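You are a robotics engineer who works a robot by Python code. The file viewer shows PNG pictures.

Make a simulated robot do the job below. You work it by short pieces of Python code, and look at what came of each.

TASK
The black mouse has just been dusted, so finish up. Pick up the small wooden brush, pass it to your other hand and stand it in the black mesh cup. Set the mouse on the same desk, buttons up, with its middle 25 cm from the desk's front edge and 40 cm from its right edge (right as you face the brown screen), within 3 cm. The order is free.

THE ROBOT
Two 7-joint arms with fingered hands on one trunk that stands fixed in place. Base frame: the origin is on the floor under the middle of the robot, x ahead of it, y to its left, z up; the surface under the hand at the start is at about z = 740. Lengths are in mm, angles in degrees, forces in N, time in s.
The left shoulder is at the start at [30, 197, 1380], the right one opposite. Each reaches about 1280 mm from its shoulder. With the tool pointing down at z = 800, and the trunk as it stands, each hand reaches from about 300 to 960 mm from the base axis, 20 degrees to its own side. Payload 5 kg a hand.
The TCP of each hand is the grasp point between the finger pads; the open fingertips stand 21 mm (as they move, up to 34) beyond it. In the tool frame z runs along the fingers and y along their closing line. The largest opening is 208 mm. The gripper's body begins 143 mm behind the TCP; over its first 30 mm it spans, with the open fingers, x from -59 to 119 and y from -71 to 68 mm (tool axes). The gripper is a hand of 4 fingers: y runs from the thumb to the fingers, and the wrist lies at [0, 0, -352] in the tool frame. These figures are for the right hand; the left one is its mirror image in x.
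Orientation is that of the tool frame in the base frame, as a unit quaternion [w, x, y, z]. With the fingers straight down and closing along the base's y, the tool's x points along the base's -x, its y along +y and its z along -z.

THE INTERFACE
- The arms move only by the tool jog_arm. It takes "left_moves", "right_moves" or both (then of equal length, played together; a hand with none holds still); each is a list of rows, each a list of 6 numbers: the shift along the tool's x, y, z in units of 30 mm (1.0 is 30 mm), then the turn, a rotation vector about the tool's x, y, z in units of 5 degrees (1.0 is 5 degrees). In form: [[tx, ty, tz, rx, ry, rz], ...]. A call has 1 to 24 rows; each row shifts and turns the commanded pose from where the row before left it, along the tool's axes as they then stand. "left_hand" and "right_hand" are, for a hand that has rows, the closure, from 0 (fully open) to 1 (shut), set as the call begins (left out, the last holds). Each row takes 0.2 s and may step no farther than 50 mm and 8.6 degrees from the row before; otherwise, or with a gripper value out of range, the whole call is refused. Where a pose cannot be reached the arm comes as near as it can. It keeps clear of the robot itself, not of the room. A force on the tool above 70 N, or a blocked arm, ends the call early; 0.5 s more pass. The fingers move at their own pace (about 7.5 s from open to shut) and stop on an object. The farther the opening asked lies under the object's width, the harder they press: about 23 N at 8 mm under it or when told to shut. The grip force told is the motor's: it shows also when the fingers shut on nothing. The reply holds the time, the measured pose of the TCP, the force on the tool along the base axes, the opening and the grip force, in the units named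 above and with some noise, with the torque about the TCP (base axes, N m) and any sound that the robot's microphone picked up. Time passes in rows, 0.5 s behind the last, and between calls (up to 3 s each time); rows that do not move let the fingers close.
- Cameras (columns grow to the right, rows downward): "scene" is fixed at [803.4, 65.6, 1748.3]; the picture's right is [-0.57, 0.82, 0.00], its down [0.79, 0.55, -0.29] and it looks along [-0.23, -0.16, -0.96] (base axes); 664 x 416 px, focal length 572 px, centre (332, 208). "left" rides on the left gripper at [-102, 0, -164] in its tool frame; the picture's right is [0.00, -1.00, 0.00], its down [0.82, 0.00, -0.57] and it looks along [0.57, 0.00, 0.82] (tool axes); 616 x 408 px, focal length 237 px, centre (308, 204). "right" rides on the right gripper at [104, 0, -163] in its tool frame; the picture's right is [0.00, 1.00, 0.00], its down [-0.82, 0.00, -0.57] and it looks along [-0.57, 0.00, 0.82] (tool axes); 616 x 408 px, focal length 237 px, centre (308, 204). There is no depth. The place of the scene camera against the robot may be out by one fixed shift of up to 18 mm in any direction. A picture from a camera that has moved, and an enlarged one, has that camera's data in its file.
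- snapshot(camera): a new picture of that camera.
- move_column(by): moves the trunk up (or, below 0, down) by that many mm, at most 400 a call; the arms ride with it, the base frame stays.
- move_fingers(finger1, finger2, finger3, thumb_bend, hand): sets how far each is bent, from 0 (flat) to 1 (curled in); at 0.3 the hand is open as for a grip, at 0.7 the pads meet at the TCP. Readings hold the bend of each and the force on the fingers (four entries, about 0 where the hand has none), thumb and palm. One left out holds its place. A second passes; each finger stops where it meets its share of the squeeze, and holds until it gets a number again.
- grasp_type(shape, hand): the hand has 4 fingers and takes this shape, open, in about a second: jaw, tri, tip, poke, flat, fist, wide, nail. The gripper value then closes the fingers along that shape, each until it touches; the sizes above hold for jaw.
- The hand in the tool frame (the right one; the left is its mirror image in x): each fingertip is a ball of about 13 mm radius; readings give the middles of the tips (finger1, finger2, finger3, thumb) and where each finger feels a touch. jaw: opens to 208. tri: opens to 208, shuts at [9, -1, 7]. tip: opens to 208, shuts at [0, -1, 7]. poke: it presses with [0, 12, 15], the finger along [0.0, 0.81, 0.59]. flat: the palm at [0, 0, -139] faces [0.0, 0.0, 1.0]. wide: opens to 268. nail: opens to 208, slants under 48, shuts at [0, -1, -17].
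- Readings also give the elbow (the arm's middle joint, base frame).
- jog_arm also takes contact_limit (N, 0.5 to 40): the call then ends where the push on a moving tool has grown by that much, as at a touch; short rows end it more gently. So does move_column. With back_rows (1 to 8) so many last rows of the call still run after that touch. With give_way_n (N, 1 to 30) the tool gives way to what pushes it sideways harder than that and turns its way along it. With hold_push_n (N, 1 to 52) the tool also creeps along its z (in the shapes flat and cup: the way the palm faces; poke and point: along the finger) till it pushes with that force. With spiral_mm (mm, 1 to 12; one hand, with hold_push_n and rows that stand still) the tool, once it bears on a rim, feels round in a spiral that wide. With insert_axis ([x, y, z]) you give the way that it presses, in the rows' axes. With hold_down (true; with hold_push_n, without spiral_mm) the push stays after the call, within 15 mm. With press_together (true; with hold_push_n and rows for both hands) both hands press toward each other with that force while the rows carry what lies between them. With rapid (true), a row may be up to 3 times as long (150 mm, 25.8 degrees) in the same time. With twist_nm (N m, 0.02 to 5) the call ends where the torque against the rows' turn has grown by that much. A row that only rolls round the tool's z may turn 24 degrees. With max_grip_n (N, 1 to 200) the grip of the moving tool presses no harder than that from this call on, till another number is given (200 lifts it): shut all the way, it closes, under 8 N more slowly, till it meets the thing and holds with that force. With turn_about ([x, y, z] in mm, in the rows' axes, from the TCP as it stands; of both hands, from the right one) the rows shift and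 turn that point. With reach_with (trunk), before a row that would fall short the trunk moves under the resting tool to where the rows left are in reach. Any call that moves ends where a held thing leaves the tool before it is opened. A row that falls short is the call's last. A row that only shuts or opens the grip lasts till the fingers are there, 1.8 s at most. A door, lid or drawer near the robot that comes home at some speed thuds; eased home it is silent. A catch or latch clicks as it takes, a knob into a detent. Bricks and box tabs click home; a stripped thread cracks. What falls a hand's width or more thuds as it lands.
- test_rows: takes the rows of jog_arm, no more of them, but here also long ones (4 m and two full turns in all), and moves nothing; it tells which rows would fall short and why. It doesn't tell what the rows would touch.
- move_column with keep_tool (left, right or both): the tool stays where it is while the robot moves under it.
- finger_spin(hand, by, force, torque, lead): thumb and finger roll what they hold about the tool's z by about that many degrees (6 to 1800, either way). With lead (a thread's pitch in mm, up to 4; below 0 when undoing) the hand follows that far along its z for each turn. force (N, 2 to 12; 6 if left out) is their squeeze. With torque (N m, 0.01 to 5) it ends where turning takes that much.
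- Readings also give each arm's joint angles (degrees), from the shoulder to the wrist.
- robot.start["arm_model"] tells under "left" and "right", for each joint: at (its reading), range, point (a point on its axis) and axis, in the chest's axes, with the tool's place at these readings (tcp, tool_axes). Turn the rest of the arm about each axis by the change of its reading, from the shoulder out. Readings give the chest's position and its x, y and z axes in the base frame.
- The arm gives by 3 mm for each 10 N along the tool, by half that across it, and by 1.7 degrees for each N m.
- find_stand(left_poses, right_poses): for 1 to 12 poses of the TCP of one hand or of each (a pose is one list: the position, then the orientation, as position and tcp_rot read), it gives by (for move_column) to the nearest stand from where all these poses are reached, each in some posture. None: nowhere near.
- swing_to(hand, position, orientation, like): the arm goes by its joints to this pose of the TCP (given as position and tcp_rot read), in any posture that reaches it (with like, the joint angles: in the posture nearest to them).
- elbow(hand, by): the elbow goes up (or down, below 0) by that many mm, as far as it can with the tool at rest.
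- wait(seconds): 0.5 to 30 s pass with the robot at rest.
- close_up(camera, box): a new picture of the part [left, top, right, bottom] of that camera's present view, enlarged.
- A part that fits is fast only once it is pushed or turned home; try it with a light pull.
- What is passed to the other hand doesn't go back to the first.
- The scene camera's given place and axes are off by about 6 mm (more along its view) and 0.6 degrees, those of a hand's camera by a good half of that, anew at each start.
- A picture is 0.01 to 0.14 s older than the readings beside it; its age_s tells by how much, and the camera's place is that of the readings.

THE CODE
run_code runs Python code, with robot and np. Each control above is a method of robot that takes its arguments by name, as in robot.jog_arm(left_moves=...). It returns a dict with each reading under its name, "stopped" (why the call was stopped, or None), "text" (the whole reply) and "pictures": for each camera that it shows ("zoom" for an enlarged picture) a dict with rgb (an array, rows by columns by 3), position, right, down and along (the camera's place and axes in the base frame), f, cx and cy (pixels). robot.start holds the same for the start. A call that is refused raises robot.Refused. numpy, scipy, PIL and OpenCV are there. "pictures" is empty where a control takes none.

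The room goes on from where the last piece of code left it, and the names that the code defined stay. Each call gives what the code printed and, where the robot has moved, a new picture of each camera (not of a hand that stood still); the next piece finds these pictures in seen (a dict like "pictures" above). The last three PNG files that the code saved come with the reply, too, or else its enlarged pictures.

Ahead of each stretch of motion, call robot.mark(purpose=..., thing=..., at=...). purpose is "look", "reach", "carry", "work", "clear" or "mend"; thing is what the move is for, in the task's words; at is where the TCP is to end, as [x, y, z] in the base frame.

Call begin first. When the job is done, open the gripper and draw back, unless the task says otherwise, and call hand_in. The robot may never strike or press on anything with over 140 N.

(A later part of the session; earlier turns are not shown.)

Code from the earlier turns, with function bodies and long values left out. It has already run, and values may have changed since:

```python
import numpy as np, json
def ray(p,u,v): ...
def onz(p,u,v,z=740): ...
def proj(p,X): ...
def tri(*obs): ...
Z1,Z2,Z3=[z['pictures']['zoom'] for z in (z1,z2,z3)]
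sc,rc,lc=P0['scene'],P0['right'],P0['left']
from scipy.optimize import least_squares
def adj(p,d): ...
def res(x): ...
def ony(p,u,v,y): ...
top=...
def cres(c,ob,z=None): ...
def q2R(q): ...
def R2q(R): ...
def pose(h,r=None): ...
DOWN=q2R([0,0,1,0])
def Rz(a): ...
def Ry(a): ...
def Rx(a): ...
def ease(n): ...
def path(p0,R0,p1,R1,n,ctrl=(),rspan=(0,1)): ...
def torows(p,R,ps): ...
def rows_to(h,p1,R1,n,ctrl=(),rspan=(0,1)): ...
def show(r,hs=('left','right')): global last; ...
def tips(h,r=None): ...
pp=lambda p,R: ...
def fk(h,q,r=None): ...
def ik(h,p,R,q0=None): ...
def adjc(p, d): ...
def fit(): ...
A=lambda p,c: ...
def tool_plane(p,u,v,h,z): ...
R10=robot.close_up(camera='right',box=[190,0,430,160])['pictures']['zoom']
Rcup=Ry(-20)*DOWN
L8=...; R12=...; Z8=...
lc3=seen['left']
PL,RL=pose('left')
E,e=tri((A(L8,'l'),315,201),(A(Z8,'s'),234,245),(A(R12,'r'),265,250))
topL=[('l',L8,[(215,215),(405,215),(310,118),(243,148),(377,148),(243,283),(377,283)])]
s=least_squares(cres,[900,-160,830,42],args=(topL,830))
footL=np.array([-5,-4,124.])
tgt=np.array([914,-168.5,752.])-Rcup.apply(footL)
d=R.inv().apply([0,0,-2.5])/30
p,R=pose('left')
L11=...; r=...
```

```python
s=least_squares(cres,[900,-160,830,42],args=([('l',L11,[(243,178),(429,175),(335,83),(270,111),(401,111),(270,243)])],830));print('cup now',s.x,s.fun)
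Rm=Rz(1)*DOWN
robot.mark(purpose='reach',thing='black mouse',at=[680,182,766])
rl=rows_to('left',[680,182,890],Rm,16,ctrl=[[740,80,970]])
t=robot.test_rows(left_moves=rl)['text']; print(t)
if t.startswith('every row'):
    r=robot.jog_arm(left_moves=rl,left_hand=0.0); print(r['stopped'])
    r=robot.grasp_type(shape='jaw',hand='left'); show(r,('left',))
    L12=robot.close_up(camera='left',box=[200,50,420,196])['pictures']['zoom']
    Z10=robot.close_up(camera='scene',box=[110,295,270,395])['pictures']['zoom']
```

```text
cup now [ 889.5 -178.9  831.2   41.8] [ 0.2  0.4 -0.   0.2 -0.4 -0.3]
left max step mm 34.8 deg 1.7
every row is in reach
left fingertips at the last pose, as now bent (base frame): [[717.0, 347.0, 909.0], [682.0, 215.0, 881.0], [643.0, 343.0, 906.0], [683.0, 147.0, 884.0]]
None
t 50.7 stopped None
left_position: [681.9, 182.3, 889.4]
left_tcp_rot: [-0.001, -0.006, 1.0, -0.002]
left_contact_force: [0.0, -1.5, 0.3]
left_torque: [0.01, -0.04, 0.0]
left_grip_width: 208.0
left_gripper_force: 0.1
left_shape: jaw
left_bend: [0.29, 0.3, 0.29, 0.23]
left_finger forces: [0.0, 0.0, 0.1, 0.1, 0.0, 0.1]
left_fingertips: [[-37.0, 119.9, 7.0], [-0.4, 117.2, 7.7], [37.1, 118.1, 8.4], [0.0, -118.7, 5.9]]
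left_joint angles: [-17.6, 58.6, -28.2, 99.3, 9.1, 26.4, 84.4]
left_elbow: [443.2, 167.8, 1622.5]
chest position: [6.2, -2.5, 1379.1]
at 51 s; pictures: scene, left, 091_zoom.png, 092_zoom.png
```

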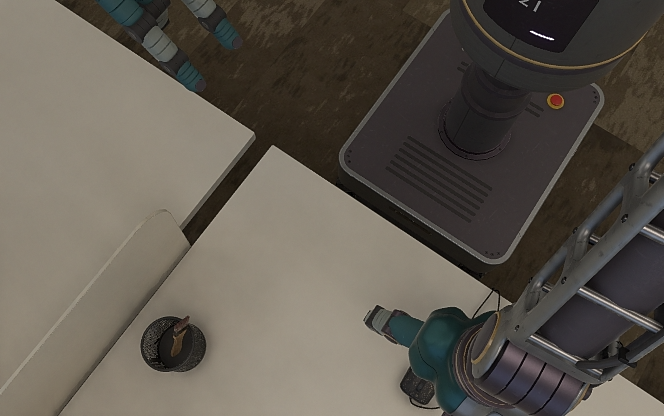

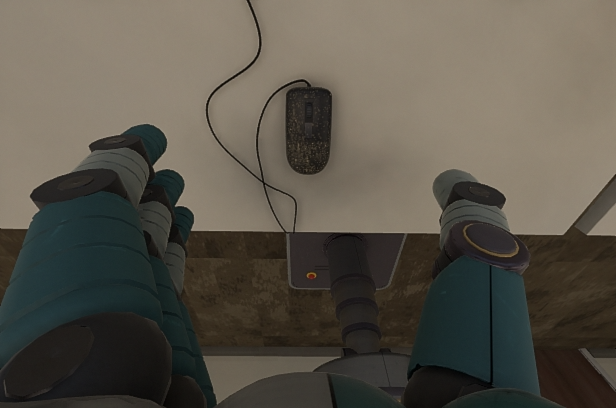

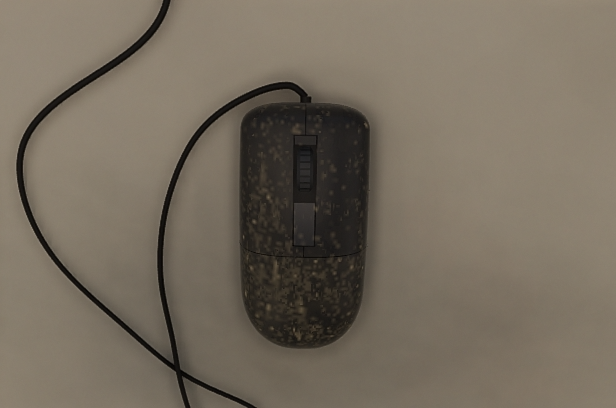

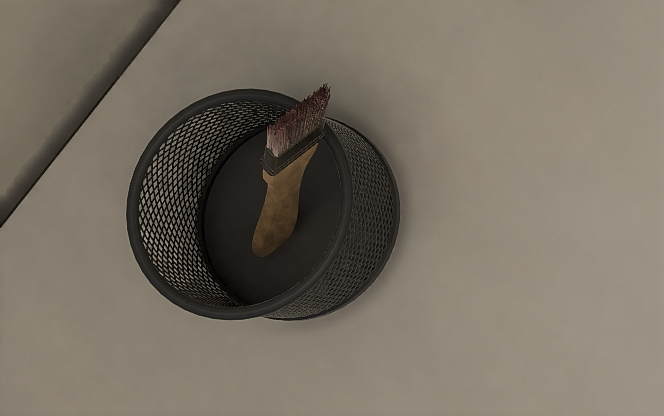

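```python
lc4=seen['left']; a=A(L12,'l')
print('wheel',tri((a,305,169),(A(Z3,'s'),208,329),(A(R10,'r'),528,188)),'btn',tri((a,304,224),(A(Z3,'s'),232,292),(A(R10,'r'),499,174)))
for z in (750,757):
    print(z,[onz(a,u,v,z) for u,v in [(305,103),(302,349),(241,130),(370,130),(240,200),(368,200),(242,260),(364,260),(246,305),(358,305)]])
print('cord',[onz(a,u,v,743) for u,v in [(290,85),(240,101),(195,136),(172,185),(161,250),(165,310),(177,370)]])
print('front',[onz(A(lc4,'l'),u,v,740.5) for u,v in [(15,229),(240,231.5),(420,233),(563,234.5)]],'right',onz(A(lc4,'l'),615,175,740.5))
```

```text
wheel (array([715.2, 182.8, 763.1]), [0.5, 1.3, 1.3]) btn (array([693.4, 182.6, 767.4]), [0.3, 0.3, 0.2])
750 [array([738.2, 182.6, 750. ]), array([623.2, 182. , 750. ]), array([727.3, 209.6, 750. ]), array([728.2, 154.9, 750. ]), array([698.2, 211.1, 750. ]), array([699.1, 153.6, 750. ]), array([670.2, 211.2, 750. ]), array([671.1, 153.4, 750. ]), array([647.2, 210.1, 750. ]), array([648.1, 154.8, 750. ])]
757 [array([739.2, 182.7, 757. ]), array([627. , 182.1, 757. ]), array([728.7, 209. , 757. ]), array([729.5, 155.6, 757. ]), array([700.2, 210.5, 757. ]), array([701.1, 154.3, 757. ]), array([672.9, 210.6, 757. ]), array([673.8, 154.2, 757. ]), array([650.4, 209.5, 757. ]), array([651.3, 155.5, 757. ])]
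cord [array([743.8, 189. , 743. ]), array([737.4, 210.1, 743. ]), array([723.3, 230.3, 743. ]), array([702.3, 242.3, 743. ]), array([671.9, 250.5, 743. ]), array([640.7, 251.8, 743. ]), array([605.7, 249. , 743. ])]
front [array([504.4, 689.3, 740.5]), array([504.4, 299.3, 740.5]), array([505.6, -18. , 740.5]), array([ 505.9, -273.4,  740.5])] right [ 625.  -275.1  740.5]
at 51 s; pictures: none, as the robot has not moved
```

```python
Rm=Rz(0.3)*DOWN
robot.mark(purpose='reach',thing='black mouse',at=[680,182,775])
r=robot.jog_arm(left_moves=rows_to('left',[680,182.3,788],Rm,17),left_hand=0.63); show(r,('left',))
print(tips('left'))
L13=robot.close_up(camera='left',box=[160,70,460,270])['pictures']['zoom']
```

```text
left max step mm 8.3 deg 0.0
t 56.7 stopped None
left_position: [679.9, 182.8, 788.2]
left_tcp_rot: [0.0, -0.005, 1.0, 0.002]
left_contact_force: [0.3, 0.1, -0.5]
left_torque: [0.02, 0.0, 0.0]
left_grip_width: 78.2
left_gripper_force: 0.1
left_shape: jaw
left_bend: [0.55, 0.55, 0.55, 0.55]
left_finger forces: [0.0, 0.0, 0.0, 0.0, 0.0, 0.0]
left_fingertips: [[-36.8, 51.3, 8.3], [0.0, 51.0, 8.7], [37.1, 50.8, 8.4], [0.3, -54.0, 5.2]]
left_joint angles: [-13.1, 68.3, -25.8, 94.6, 10.7, 20.4, 83.2]
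left_elbow: [479.9, 166.3, 1545.9]
left joints allow a turn about the tool's z of: [310.0, -130.0]
chest position: [6.3, -2.6, 1379.1]
[[716.2 234.5 780.1]
 [679.4 233.8 779.7]
 [642.3 233.3 780. ]
 [680.1 128.8 782.8]]
at 57 s; pictures: scene, left, 095_zoom.png
```

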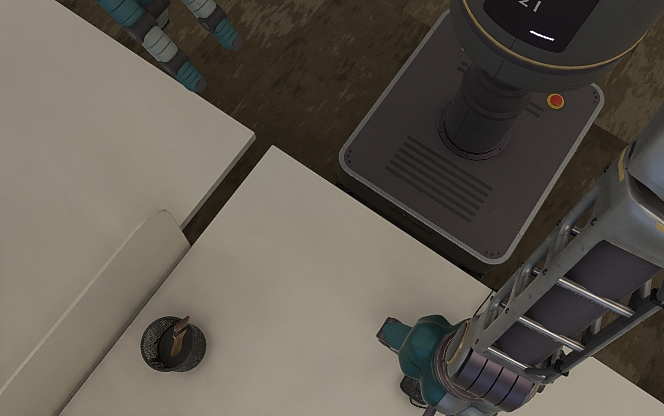

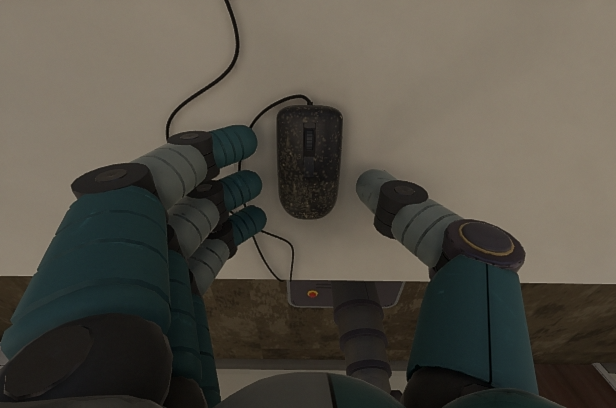

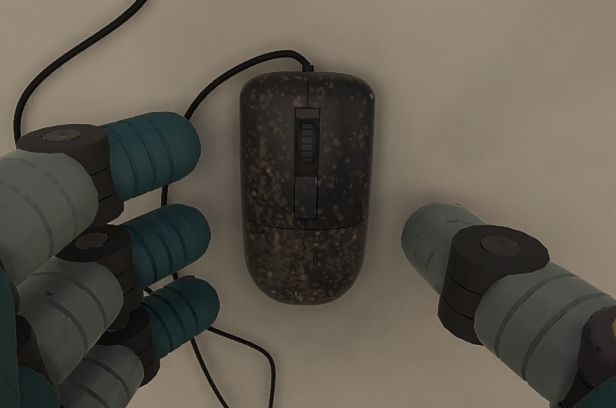

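```python
robot.mark(purpose='reach',thing='black mouse',at=[678,182,764])
r=robot.jog_arm(left_moves=rows_to('left',[678,182.3,764],Rm,6),left_hand=0.675,contact_limit=4); last=r; print(r['left_position'],r['left_contact_force'],r['left_finger forces'],r['stopped'])
r=robot.jog_arm(left_moves=[[0]*6]*5,left_hand=1.0,max_grip_n=9); show(r,('left',))
L14=robot.close_up(camera='left',box=[160,70,460,270])['pictures']['zoom']
```

```text
left max step mm 5.5 deg 0.1
[677.5, 181.6, 764.6] [-1.1, 0.0, -0.1] [0.0, 0.0, 0.0, 0.0, 0.0, 0.0] None
t 60.5 stopped None
left_position: [677.8, 181.6, 764.8]
left_tcp_rot: [0.001, -0.001, 1.0, -0.001]
left_contact_force: [0.1, 0.9, -0.2]
left_mean force: [-0.09, 0.23, 0.19]
left_torque: [0.02, 0.02, -0.02]
left_grip_width: 51.1
left_gripper_force: 8.8
left_shape: jaw
left_bend: [0.61, 0.6, 0.61, 0.6]
left_finger forces: [1.9, 2.9, 2.7, 0.1, 7.5, 0.0]
left_fingertips: [[-36.7, 36.5, 7.6], [-0.1, 39.4, 7.8], [37.2, 37.3, 7.9], [-0.8, -41.1, 5.5]]
left_touch: [[-36.3, 26.1, 7.8], [-0.2, 27.2, 10.0], [33.7, 26.1, 9.3], [0.6, -28.9, 8.0]]
left_joint angles: [-11.6, 70.3, -24.9, 93.4, 10.9, 19.0, 82.3]
left_elbow: [486.3, 169.1, 1522.3]
left joints allow a turn about the tool's z of: [310.0, -130.0]
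chest position: [6.3, -2.5, 1379.1]
at 60 s; pictures: scene, left, 099_zoom.png
```

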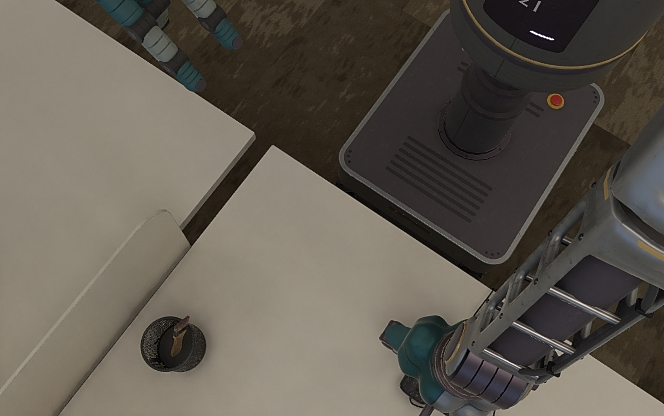

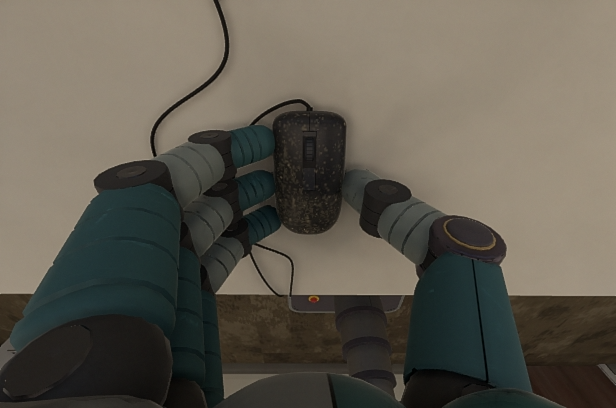

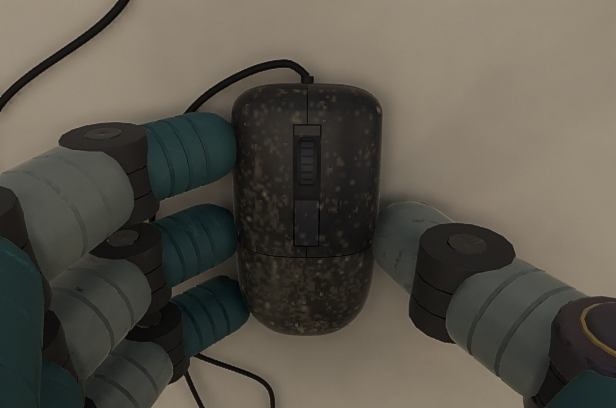

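```python
p,R=pose('left')
robot.mark(purpose='carry',thing='black mouse',at=[751.5,125,765])
rl=rows_to('left',[751.5,125,772],None,14,ctrl=[[678,182,800],[755,195,780],[756,150,782]])
r=robot.jog_arm(left_moves=rl+[[0]*6]*0); show(r,('left',))
L15=robot.close_up(camera='left',box=[160,70,460,270])['pictures']['zoom']
```

```text
left max step mm 12.3 deg 0.0
t 63.8 stopped None
left_position: [752.0, 125.2, 772.8]
left_tcp_rot: [0.003, -0.003, 1.0, -0.001]
left_contact_force: [-0.7, 0.1, 0.4]
left_torque: [-0.01, -0.03, -0.02]
left_grip_width: 51.1
left_gripper_force: 9.1
left_shape: jaw
left_bend: [0.61, 0.6, 0.61, 0.6]
left_finger forces: [1.9, 2.9, 2.8, 0.1, 7.5, 0.0]
left_fingertips: [[-36.7, 36.5, 7.6], [-0.1, 39.4, 7.8], [36.6, 35.5, 8.3], [-0.8, -41.1, 5.5]]
left_touch: [[-36.2, 26.3, 7.3], [0.2, 27.4, 10.2], [33.9, 26.9, 8.3], [-0.4, -28.2, 7.5]]
left_joint angles: [-15.2, 75.9, -26.4, 79.6, 12.2, 28.9, 87.0]
left_elbow: [493.3, 123.3, 1491.7]
left joints allow a turn about the tool's z of: [310.0, -110.0]
chest position: [6.6, -2.8, 1379.1]
at 64 s; pictures: scene, left, 102_zoom.png
```

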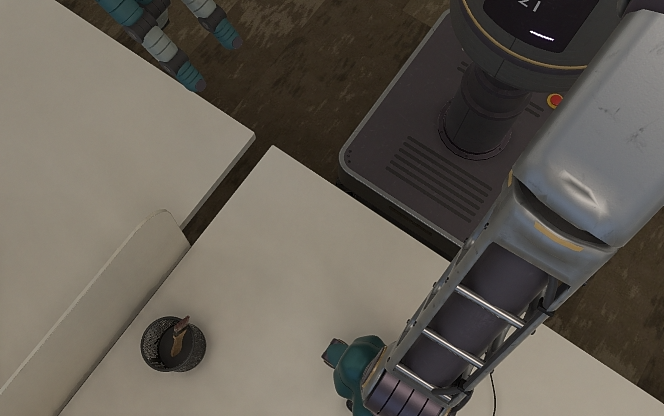

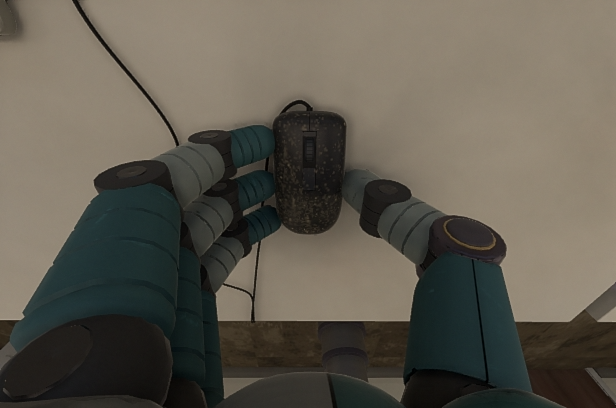

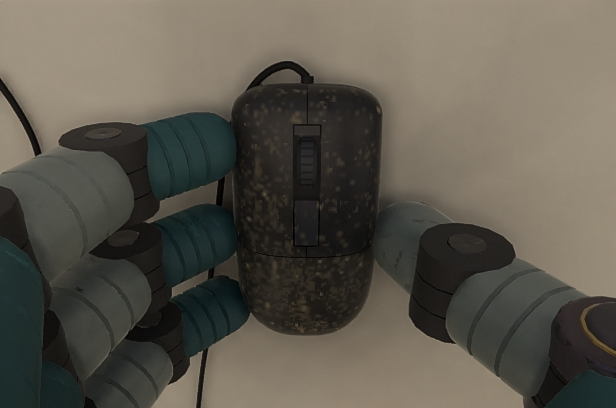

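```python
a=A(L15,'l')
for z in (742.5,750): print(z,[onz(a,u,v,z) for u,v in [(306,75),(290,65),(268,70),(248,90),(222,185),(212,272),(204,355),(200,405)]])
print('outline',[onz(a,u,v,760) for u,v in [(307,85),(265,86),(245,92),(235,105),(232,125),(234,190),(238,270),(308,335),(381,125)]])
L16=robot.close_up(camera='left',box=[250,90,352,158])['pictures']['zoom']
R14=robot.close_up(camera='right',box=[466,120,616,220])['pictures']['zoom']
```

```text
742.5 [array([810.7, 125.3, 742.5]), array([814.2, 131.3, 742.5]), array([812.3, 139.7, 742.5]), array([805. , 147.6, 742.5]), array([765.3, 161.1, 742.5]), array([719.6, 169.9, 742.5]), array([664.1, 179.7, 742.5]), array([622.8, 186.5, 742.5])]
750 [array([812.3, 125.3, 750. ]), array([815.7, 131.2, 750. ]), array([813.9, 139.2, 750. ]), array([806.8, 146.8, 750. ]), array([768.7, 159.7, 750. ]), array([724.8, 168.2, 750. ]), array([671.4, 177.7, 750. ]), array([631.7, 184.2, 750. ])]
outline [array([811.2, 125. , 760. ]), array([810.7, 139.7, 760. ]), array([808.6, 146.8, 760. ]), array([804.1, 150.7, 760. ]), array([796.9, 152.3, 760. ]), array([771.1, 153.4, 760. ]), array([732.8, 154.4, 760. ]), array([694.9, 123. , 760. ]), array([797.4,  97.8, 760. ])]
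at 64 s; pictures: 104_zoom.png, 105_zoom.png
```

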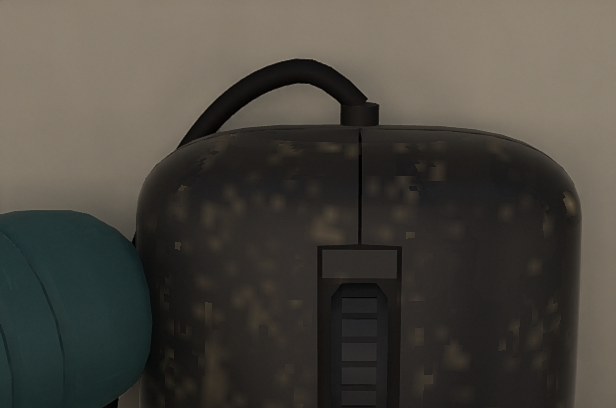

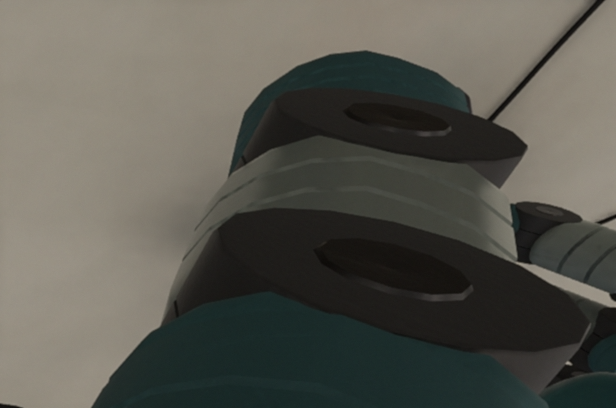

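```python
p,R=pose('left')
robot.mark(purpose='carry',thing='black mouse',at=[751,121,764])
ps=[(p+d,R) for d in np.array([[-0.5,-2,-1.5],[-1,-3.5,-3.5],[-1,-4,-5.5],[-1,-4,-7],[-1,-4,-8.3],[-1,-4,-9.5],[-1,-4,-10.5]])]
r=robot.jog_arm(left_moves=torows(p,R,ps),contact_limit=2.5); show(r,('left',))
L17=robot.close_up(camera='left',box=[160,70,460,270])['pictures']['zoom']
```

```text
t 65.6 stopped stopped in row 6 (left hand): the force on the tool changed by as much as was asked; the commanded pose now lies on the row's line, as far along as the tool got
left_position: [752.1, 121.3, 766.0]
left_tcp_rot: [0.002, -0.003, 1.0, 0.0]
left_contact_force: [-0.5, -1.3, -0.3]
left_torque: [0.04, -0.01, 0.03]
left_grip_width: 51.1
left_gripper_force: 9.3
left_shape: jaw
left_bend: [0.61, 0.6, 0.61, 0.6]
left_finger forces: [2.0, 2.9, 2.8, 0.0, 7.5, 0.1]
left_fingertips: [[-36.7, 36.5, 7.6], [-0.1, 39.4, 7.8], [36.6, 35.5, 8.3], [-0.8, -41.1, 5.5]]
left_touch: [[-35.7, 26.1, 8.0], [0.5, 28.7, 10.7], [33.5, 25.3, 8.7], [0.5, -28.0, 7.9]]
left_joint angles: [-15.3, 76.7, -26.4, 79.0, 12.4, 28.8, 87.3]
left_elbow: [496.0, 121.6, 1487.8]
left joints allow a turn about the tool's z of: [310.0, -110.0]
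chest position: [6.5, -2.9, 1379.1]
stopped in row 6 (left hand): the force on the tool changed by as much as was asked; the commanded pose now lies on the row's line, as far along as the tool got
at 66 s; pictures: scene, left, 107_zoom.png
```

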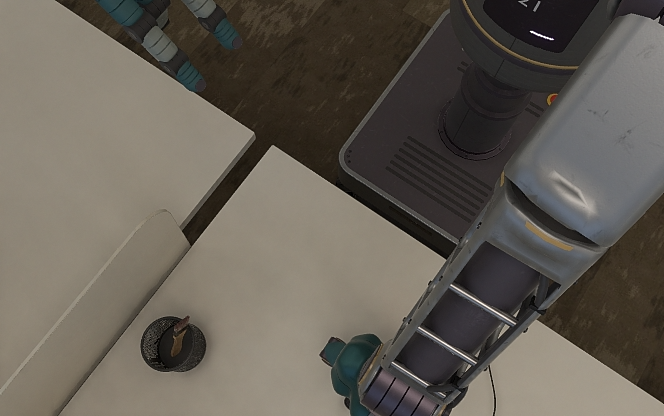

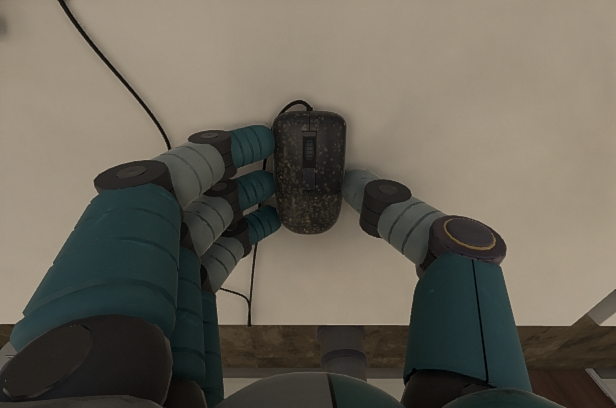

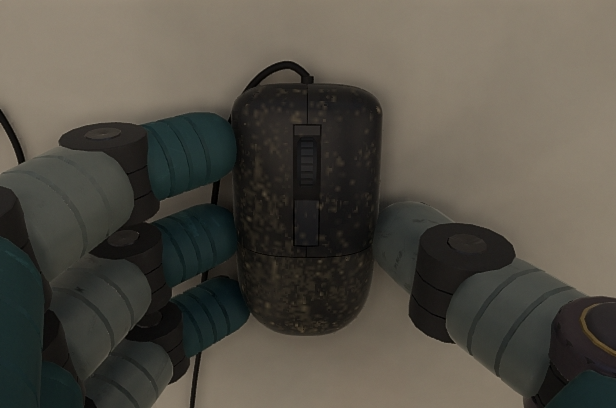

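```python
end=np.array([660,300,1040.])
robot.mark(purpose='clear',thing='black mouse',at=end.tolist())
r=robot.jog_arm(left_moves=[[0]*6]*4,left_hand=0.65); show(r,('left',))
if max(r['left_finger forces'])<1 and r['left_grip_width']>64:
    p,R=pose('left')
    r=robot.jog_arm(left_moves=rows_to('left',end,DOWN,14,ctrl=[p+[0,0,100],p+[0,0,200]]),left_hand=0.65); show(r,('left',))
    Z11=robot.close_up(camera='scene',box=[290,300,476,416])['pictures']['zoom']
    L18=robot.close_up(camera='left',box=[290,0,562,180])['pictures']['zoom']
    Z12=robot.close_up(camera='scene',box=[110,295,270,395])['pictures']['zoom']
```

```text
t 67.1 stopped None
left_position: [752.1, 121.3, 766.1]
left_tcp_rot: [0.003, -0.003, 1.0, -0.001]
left_contact_force: [-0.2, -1.1, 0.5]
left_mean force: [-0.07, 0.11, 0.0]
left_torque: [0.02, -0.01, -0.02]
left_grip_width: 73.4
left_gripper_force: 0.1
left_shape: jaw
left_bend: [0.56, 0.56, 0.56, 0.56]
left_finger forces: [0.0, 0.0, 0.0, 0.0, 0.1, 0.0]
left_fingertips: [[-37.0, 50.1, 8.7], [-0.2, 49.4, 8.8], [37.1, 49.0, 8.4], [-0.1, -51.9, 4.6]]
left_joint angles: [-15.3, 76.6, -26.4, 79.1, 12.4, 28.8, 87.2]
left_elbow: [496.0, 121.6, 1487.8]
left joints allow a turn about the tool's z of: [310.0, -110.0]
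chest position: [6.5, -2.9, 1379.1]
left max step mm 36.9 deg 0.0
t 71.1 stopped None
left_position: [662.8, 300.3, 1038.9]
left_tcp_rot: [-0.001, -0.002, 1.0, -0.001]
left_contact_force: [0.1, 0.2, 0.4]
left_torque: [0.0, 0.02, -0.02]
left_grip_width: 73.5
left_gripper_force: 0.0
left_shape: jaw
left_bend: [0.56, 0.56, 0.56, 0.56]
left_finger forces: [0.0, 0.1, 0.0, 0.1, 0.1, 0.0]
left_fingertips: [[-37.0, 50.1, 8.7], [-0.2, 49.4, 8.8], [37.1, 49.0, 8.4], [-0.1, -51.9, 4.6]]
left_joint angles: [-17.9, 41.8, -35.9, 103.8, 5.6, 36.8, 76.1]
left_elbow: [365.7, 235.3, 1722.3]
left joints allow a turn about the tool's z of: [300.0, -140.0]
chest position: [5.9, -2.0, 1379.1]
at 71 s; pictures: scene, left, 111_zoom.png, 112_zoom.png, 113_zoom.png
```

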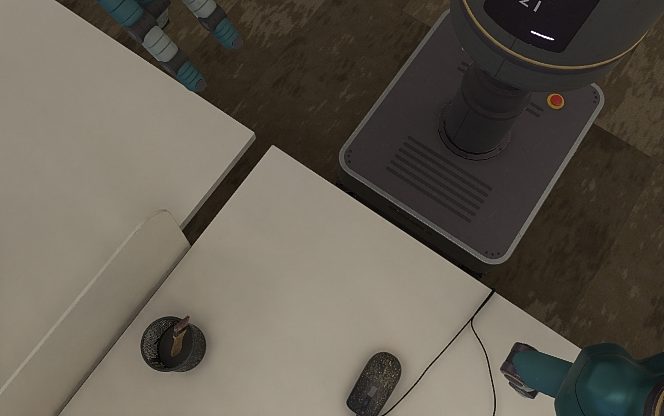

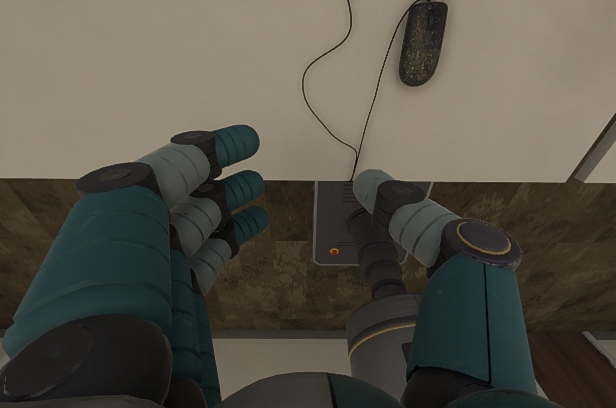

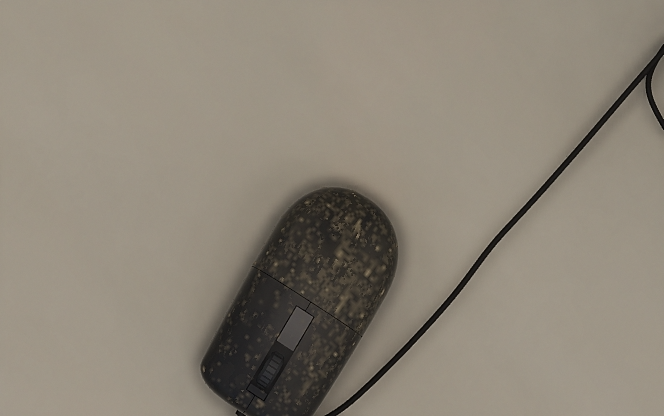

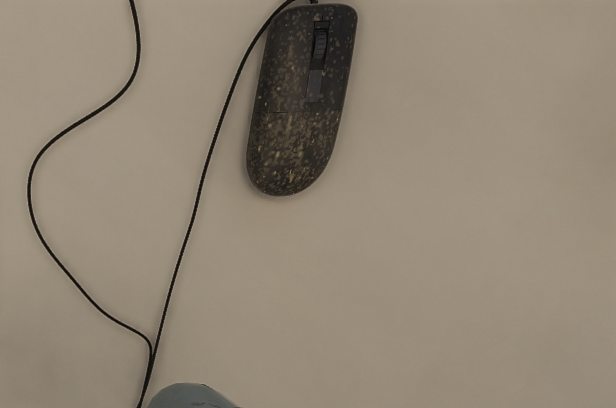

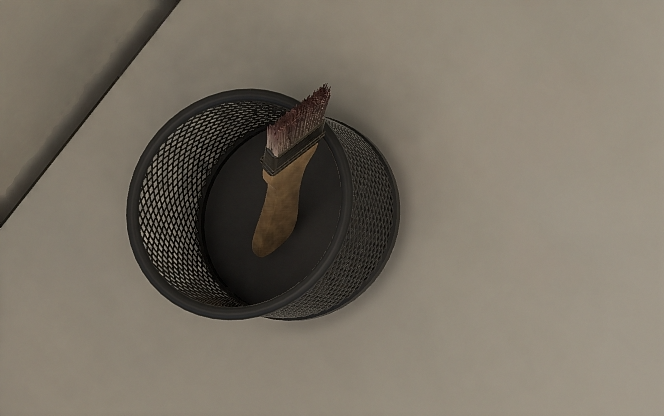

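```python
lc5=A(seen['left'],'l'); a=A(L18,'l')
f=onz(a,316,5,752); b=onz(a,279,196,750); mid=(f+b)/2
fe=[onz(lc5,u,v,740.5) for u,v in [(20,178),(290,180.5),(563,182)]]; re=[onz(lc5,u,v,740.5) for u,v in [(566,181),(615,113)]]
print('front/back',f,b,'mid',mid,'edges',fe,re)
print('left cam: from front %.0f, from right %.0f'%(mid[0]-np.mean([e[0] for e in fe]),mid[1]-np.mean([e[1] for e in re])))
btn=onz(A(Z11,'s'),294,328,767.4); c=onz(A(sc,'s'),272.5,145,740.5); m2=btn-[12.4,0.3,0]
print('scene: from front %.0f, from right %.0f'%tuple((m2-c)[:2]))
s0=least_squares(cres,[900,-160,830,42],args=([top[0]],830)).x
s1=least_squares(cres,[900,-160,830,42],args=([('s',Z12,[(126,210),(246,89),(352,197),(233,320)])],830)).x
print('cup shift',s1[:2]-s0[:2])
```

```text
front/back [807.8 126.5 752. ] [696.6 120.2 750. ] mid [752.2 123.4 751. ] edges [array([505.2, 937.2, 740.5]), array([503.9, 340.5, 740.5]), array([ 505.2, -268.8,  740.5])] [array([ 507.8, -273.9,  740.5]), array([ 653.5, -273.4,  740.5])]
left cam: from front 247, from right 397
scene: from front 248, from right 399
cup shift [-5.6 -9.9]
at 71 s; pictures: none, as the robot has not moved
```

Request:
hand_in()

```text
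Handed in.
```

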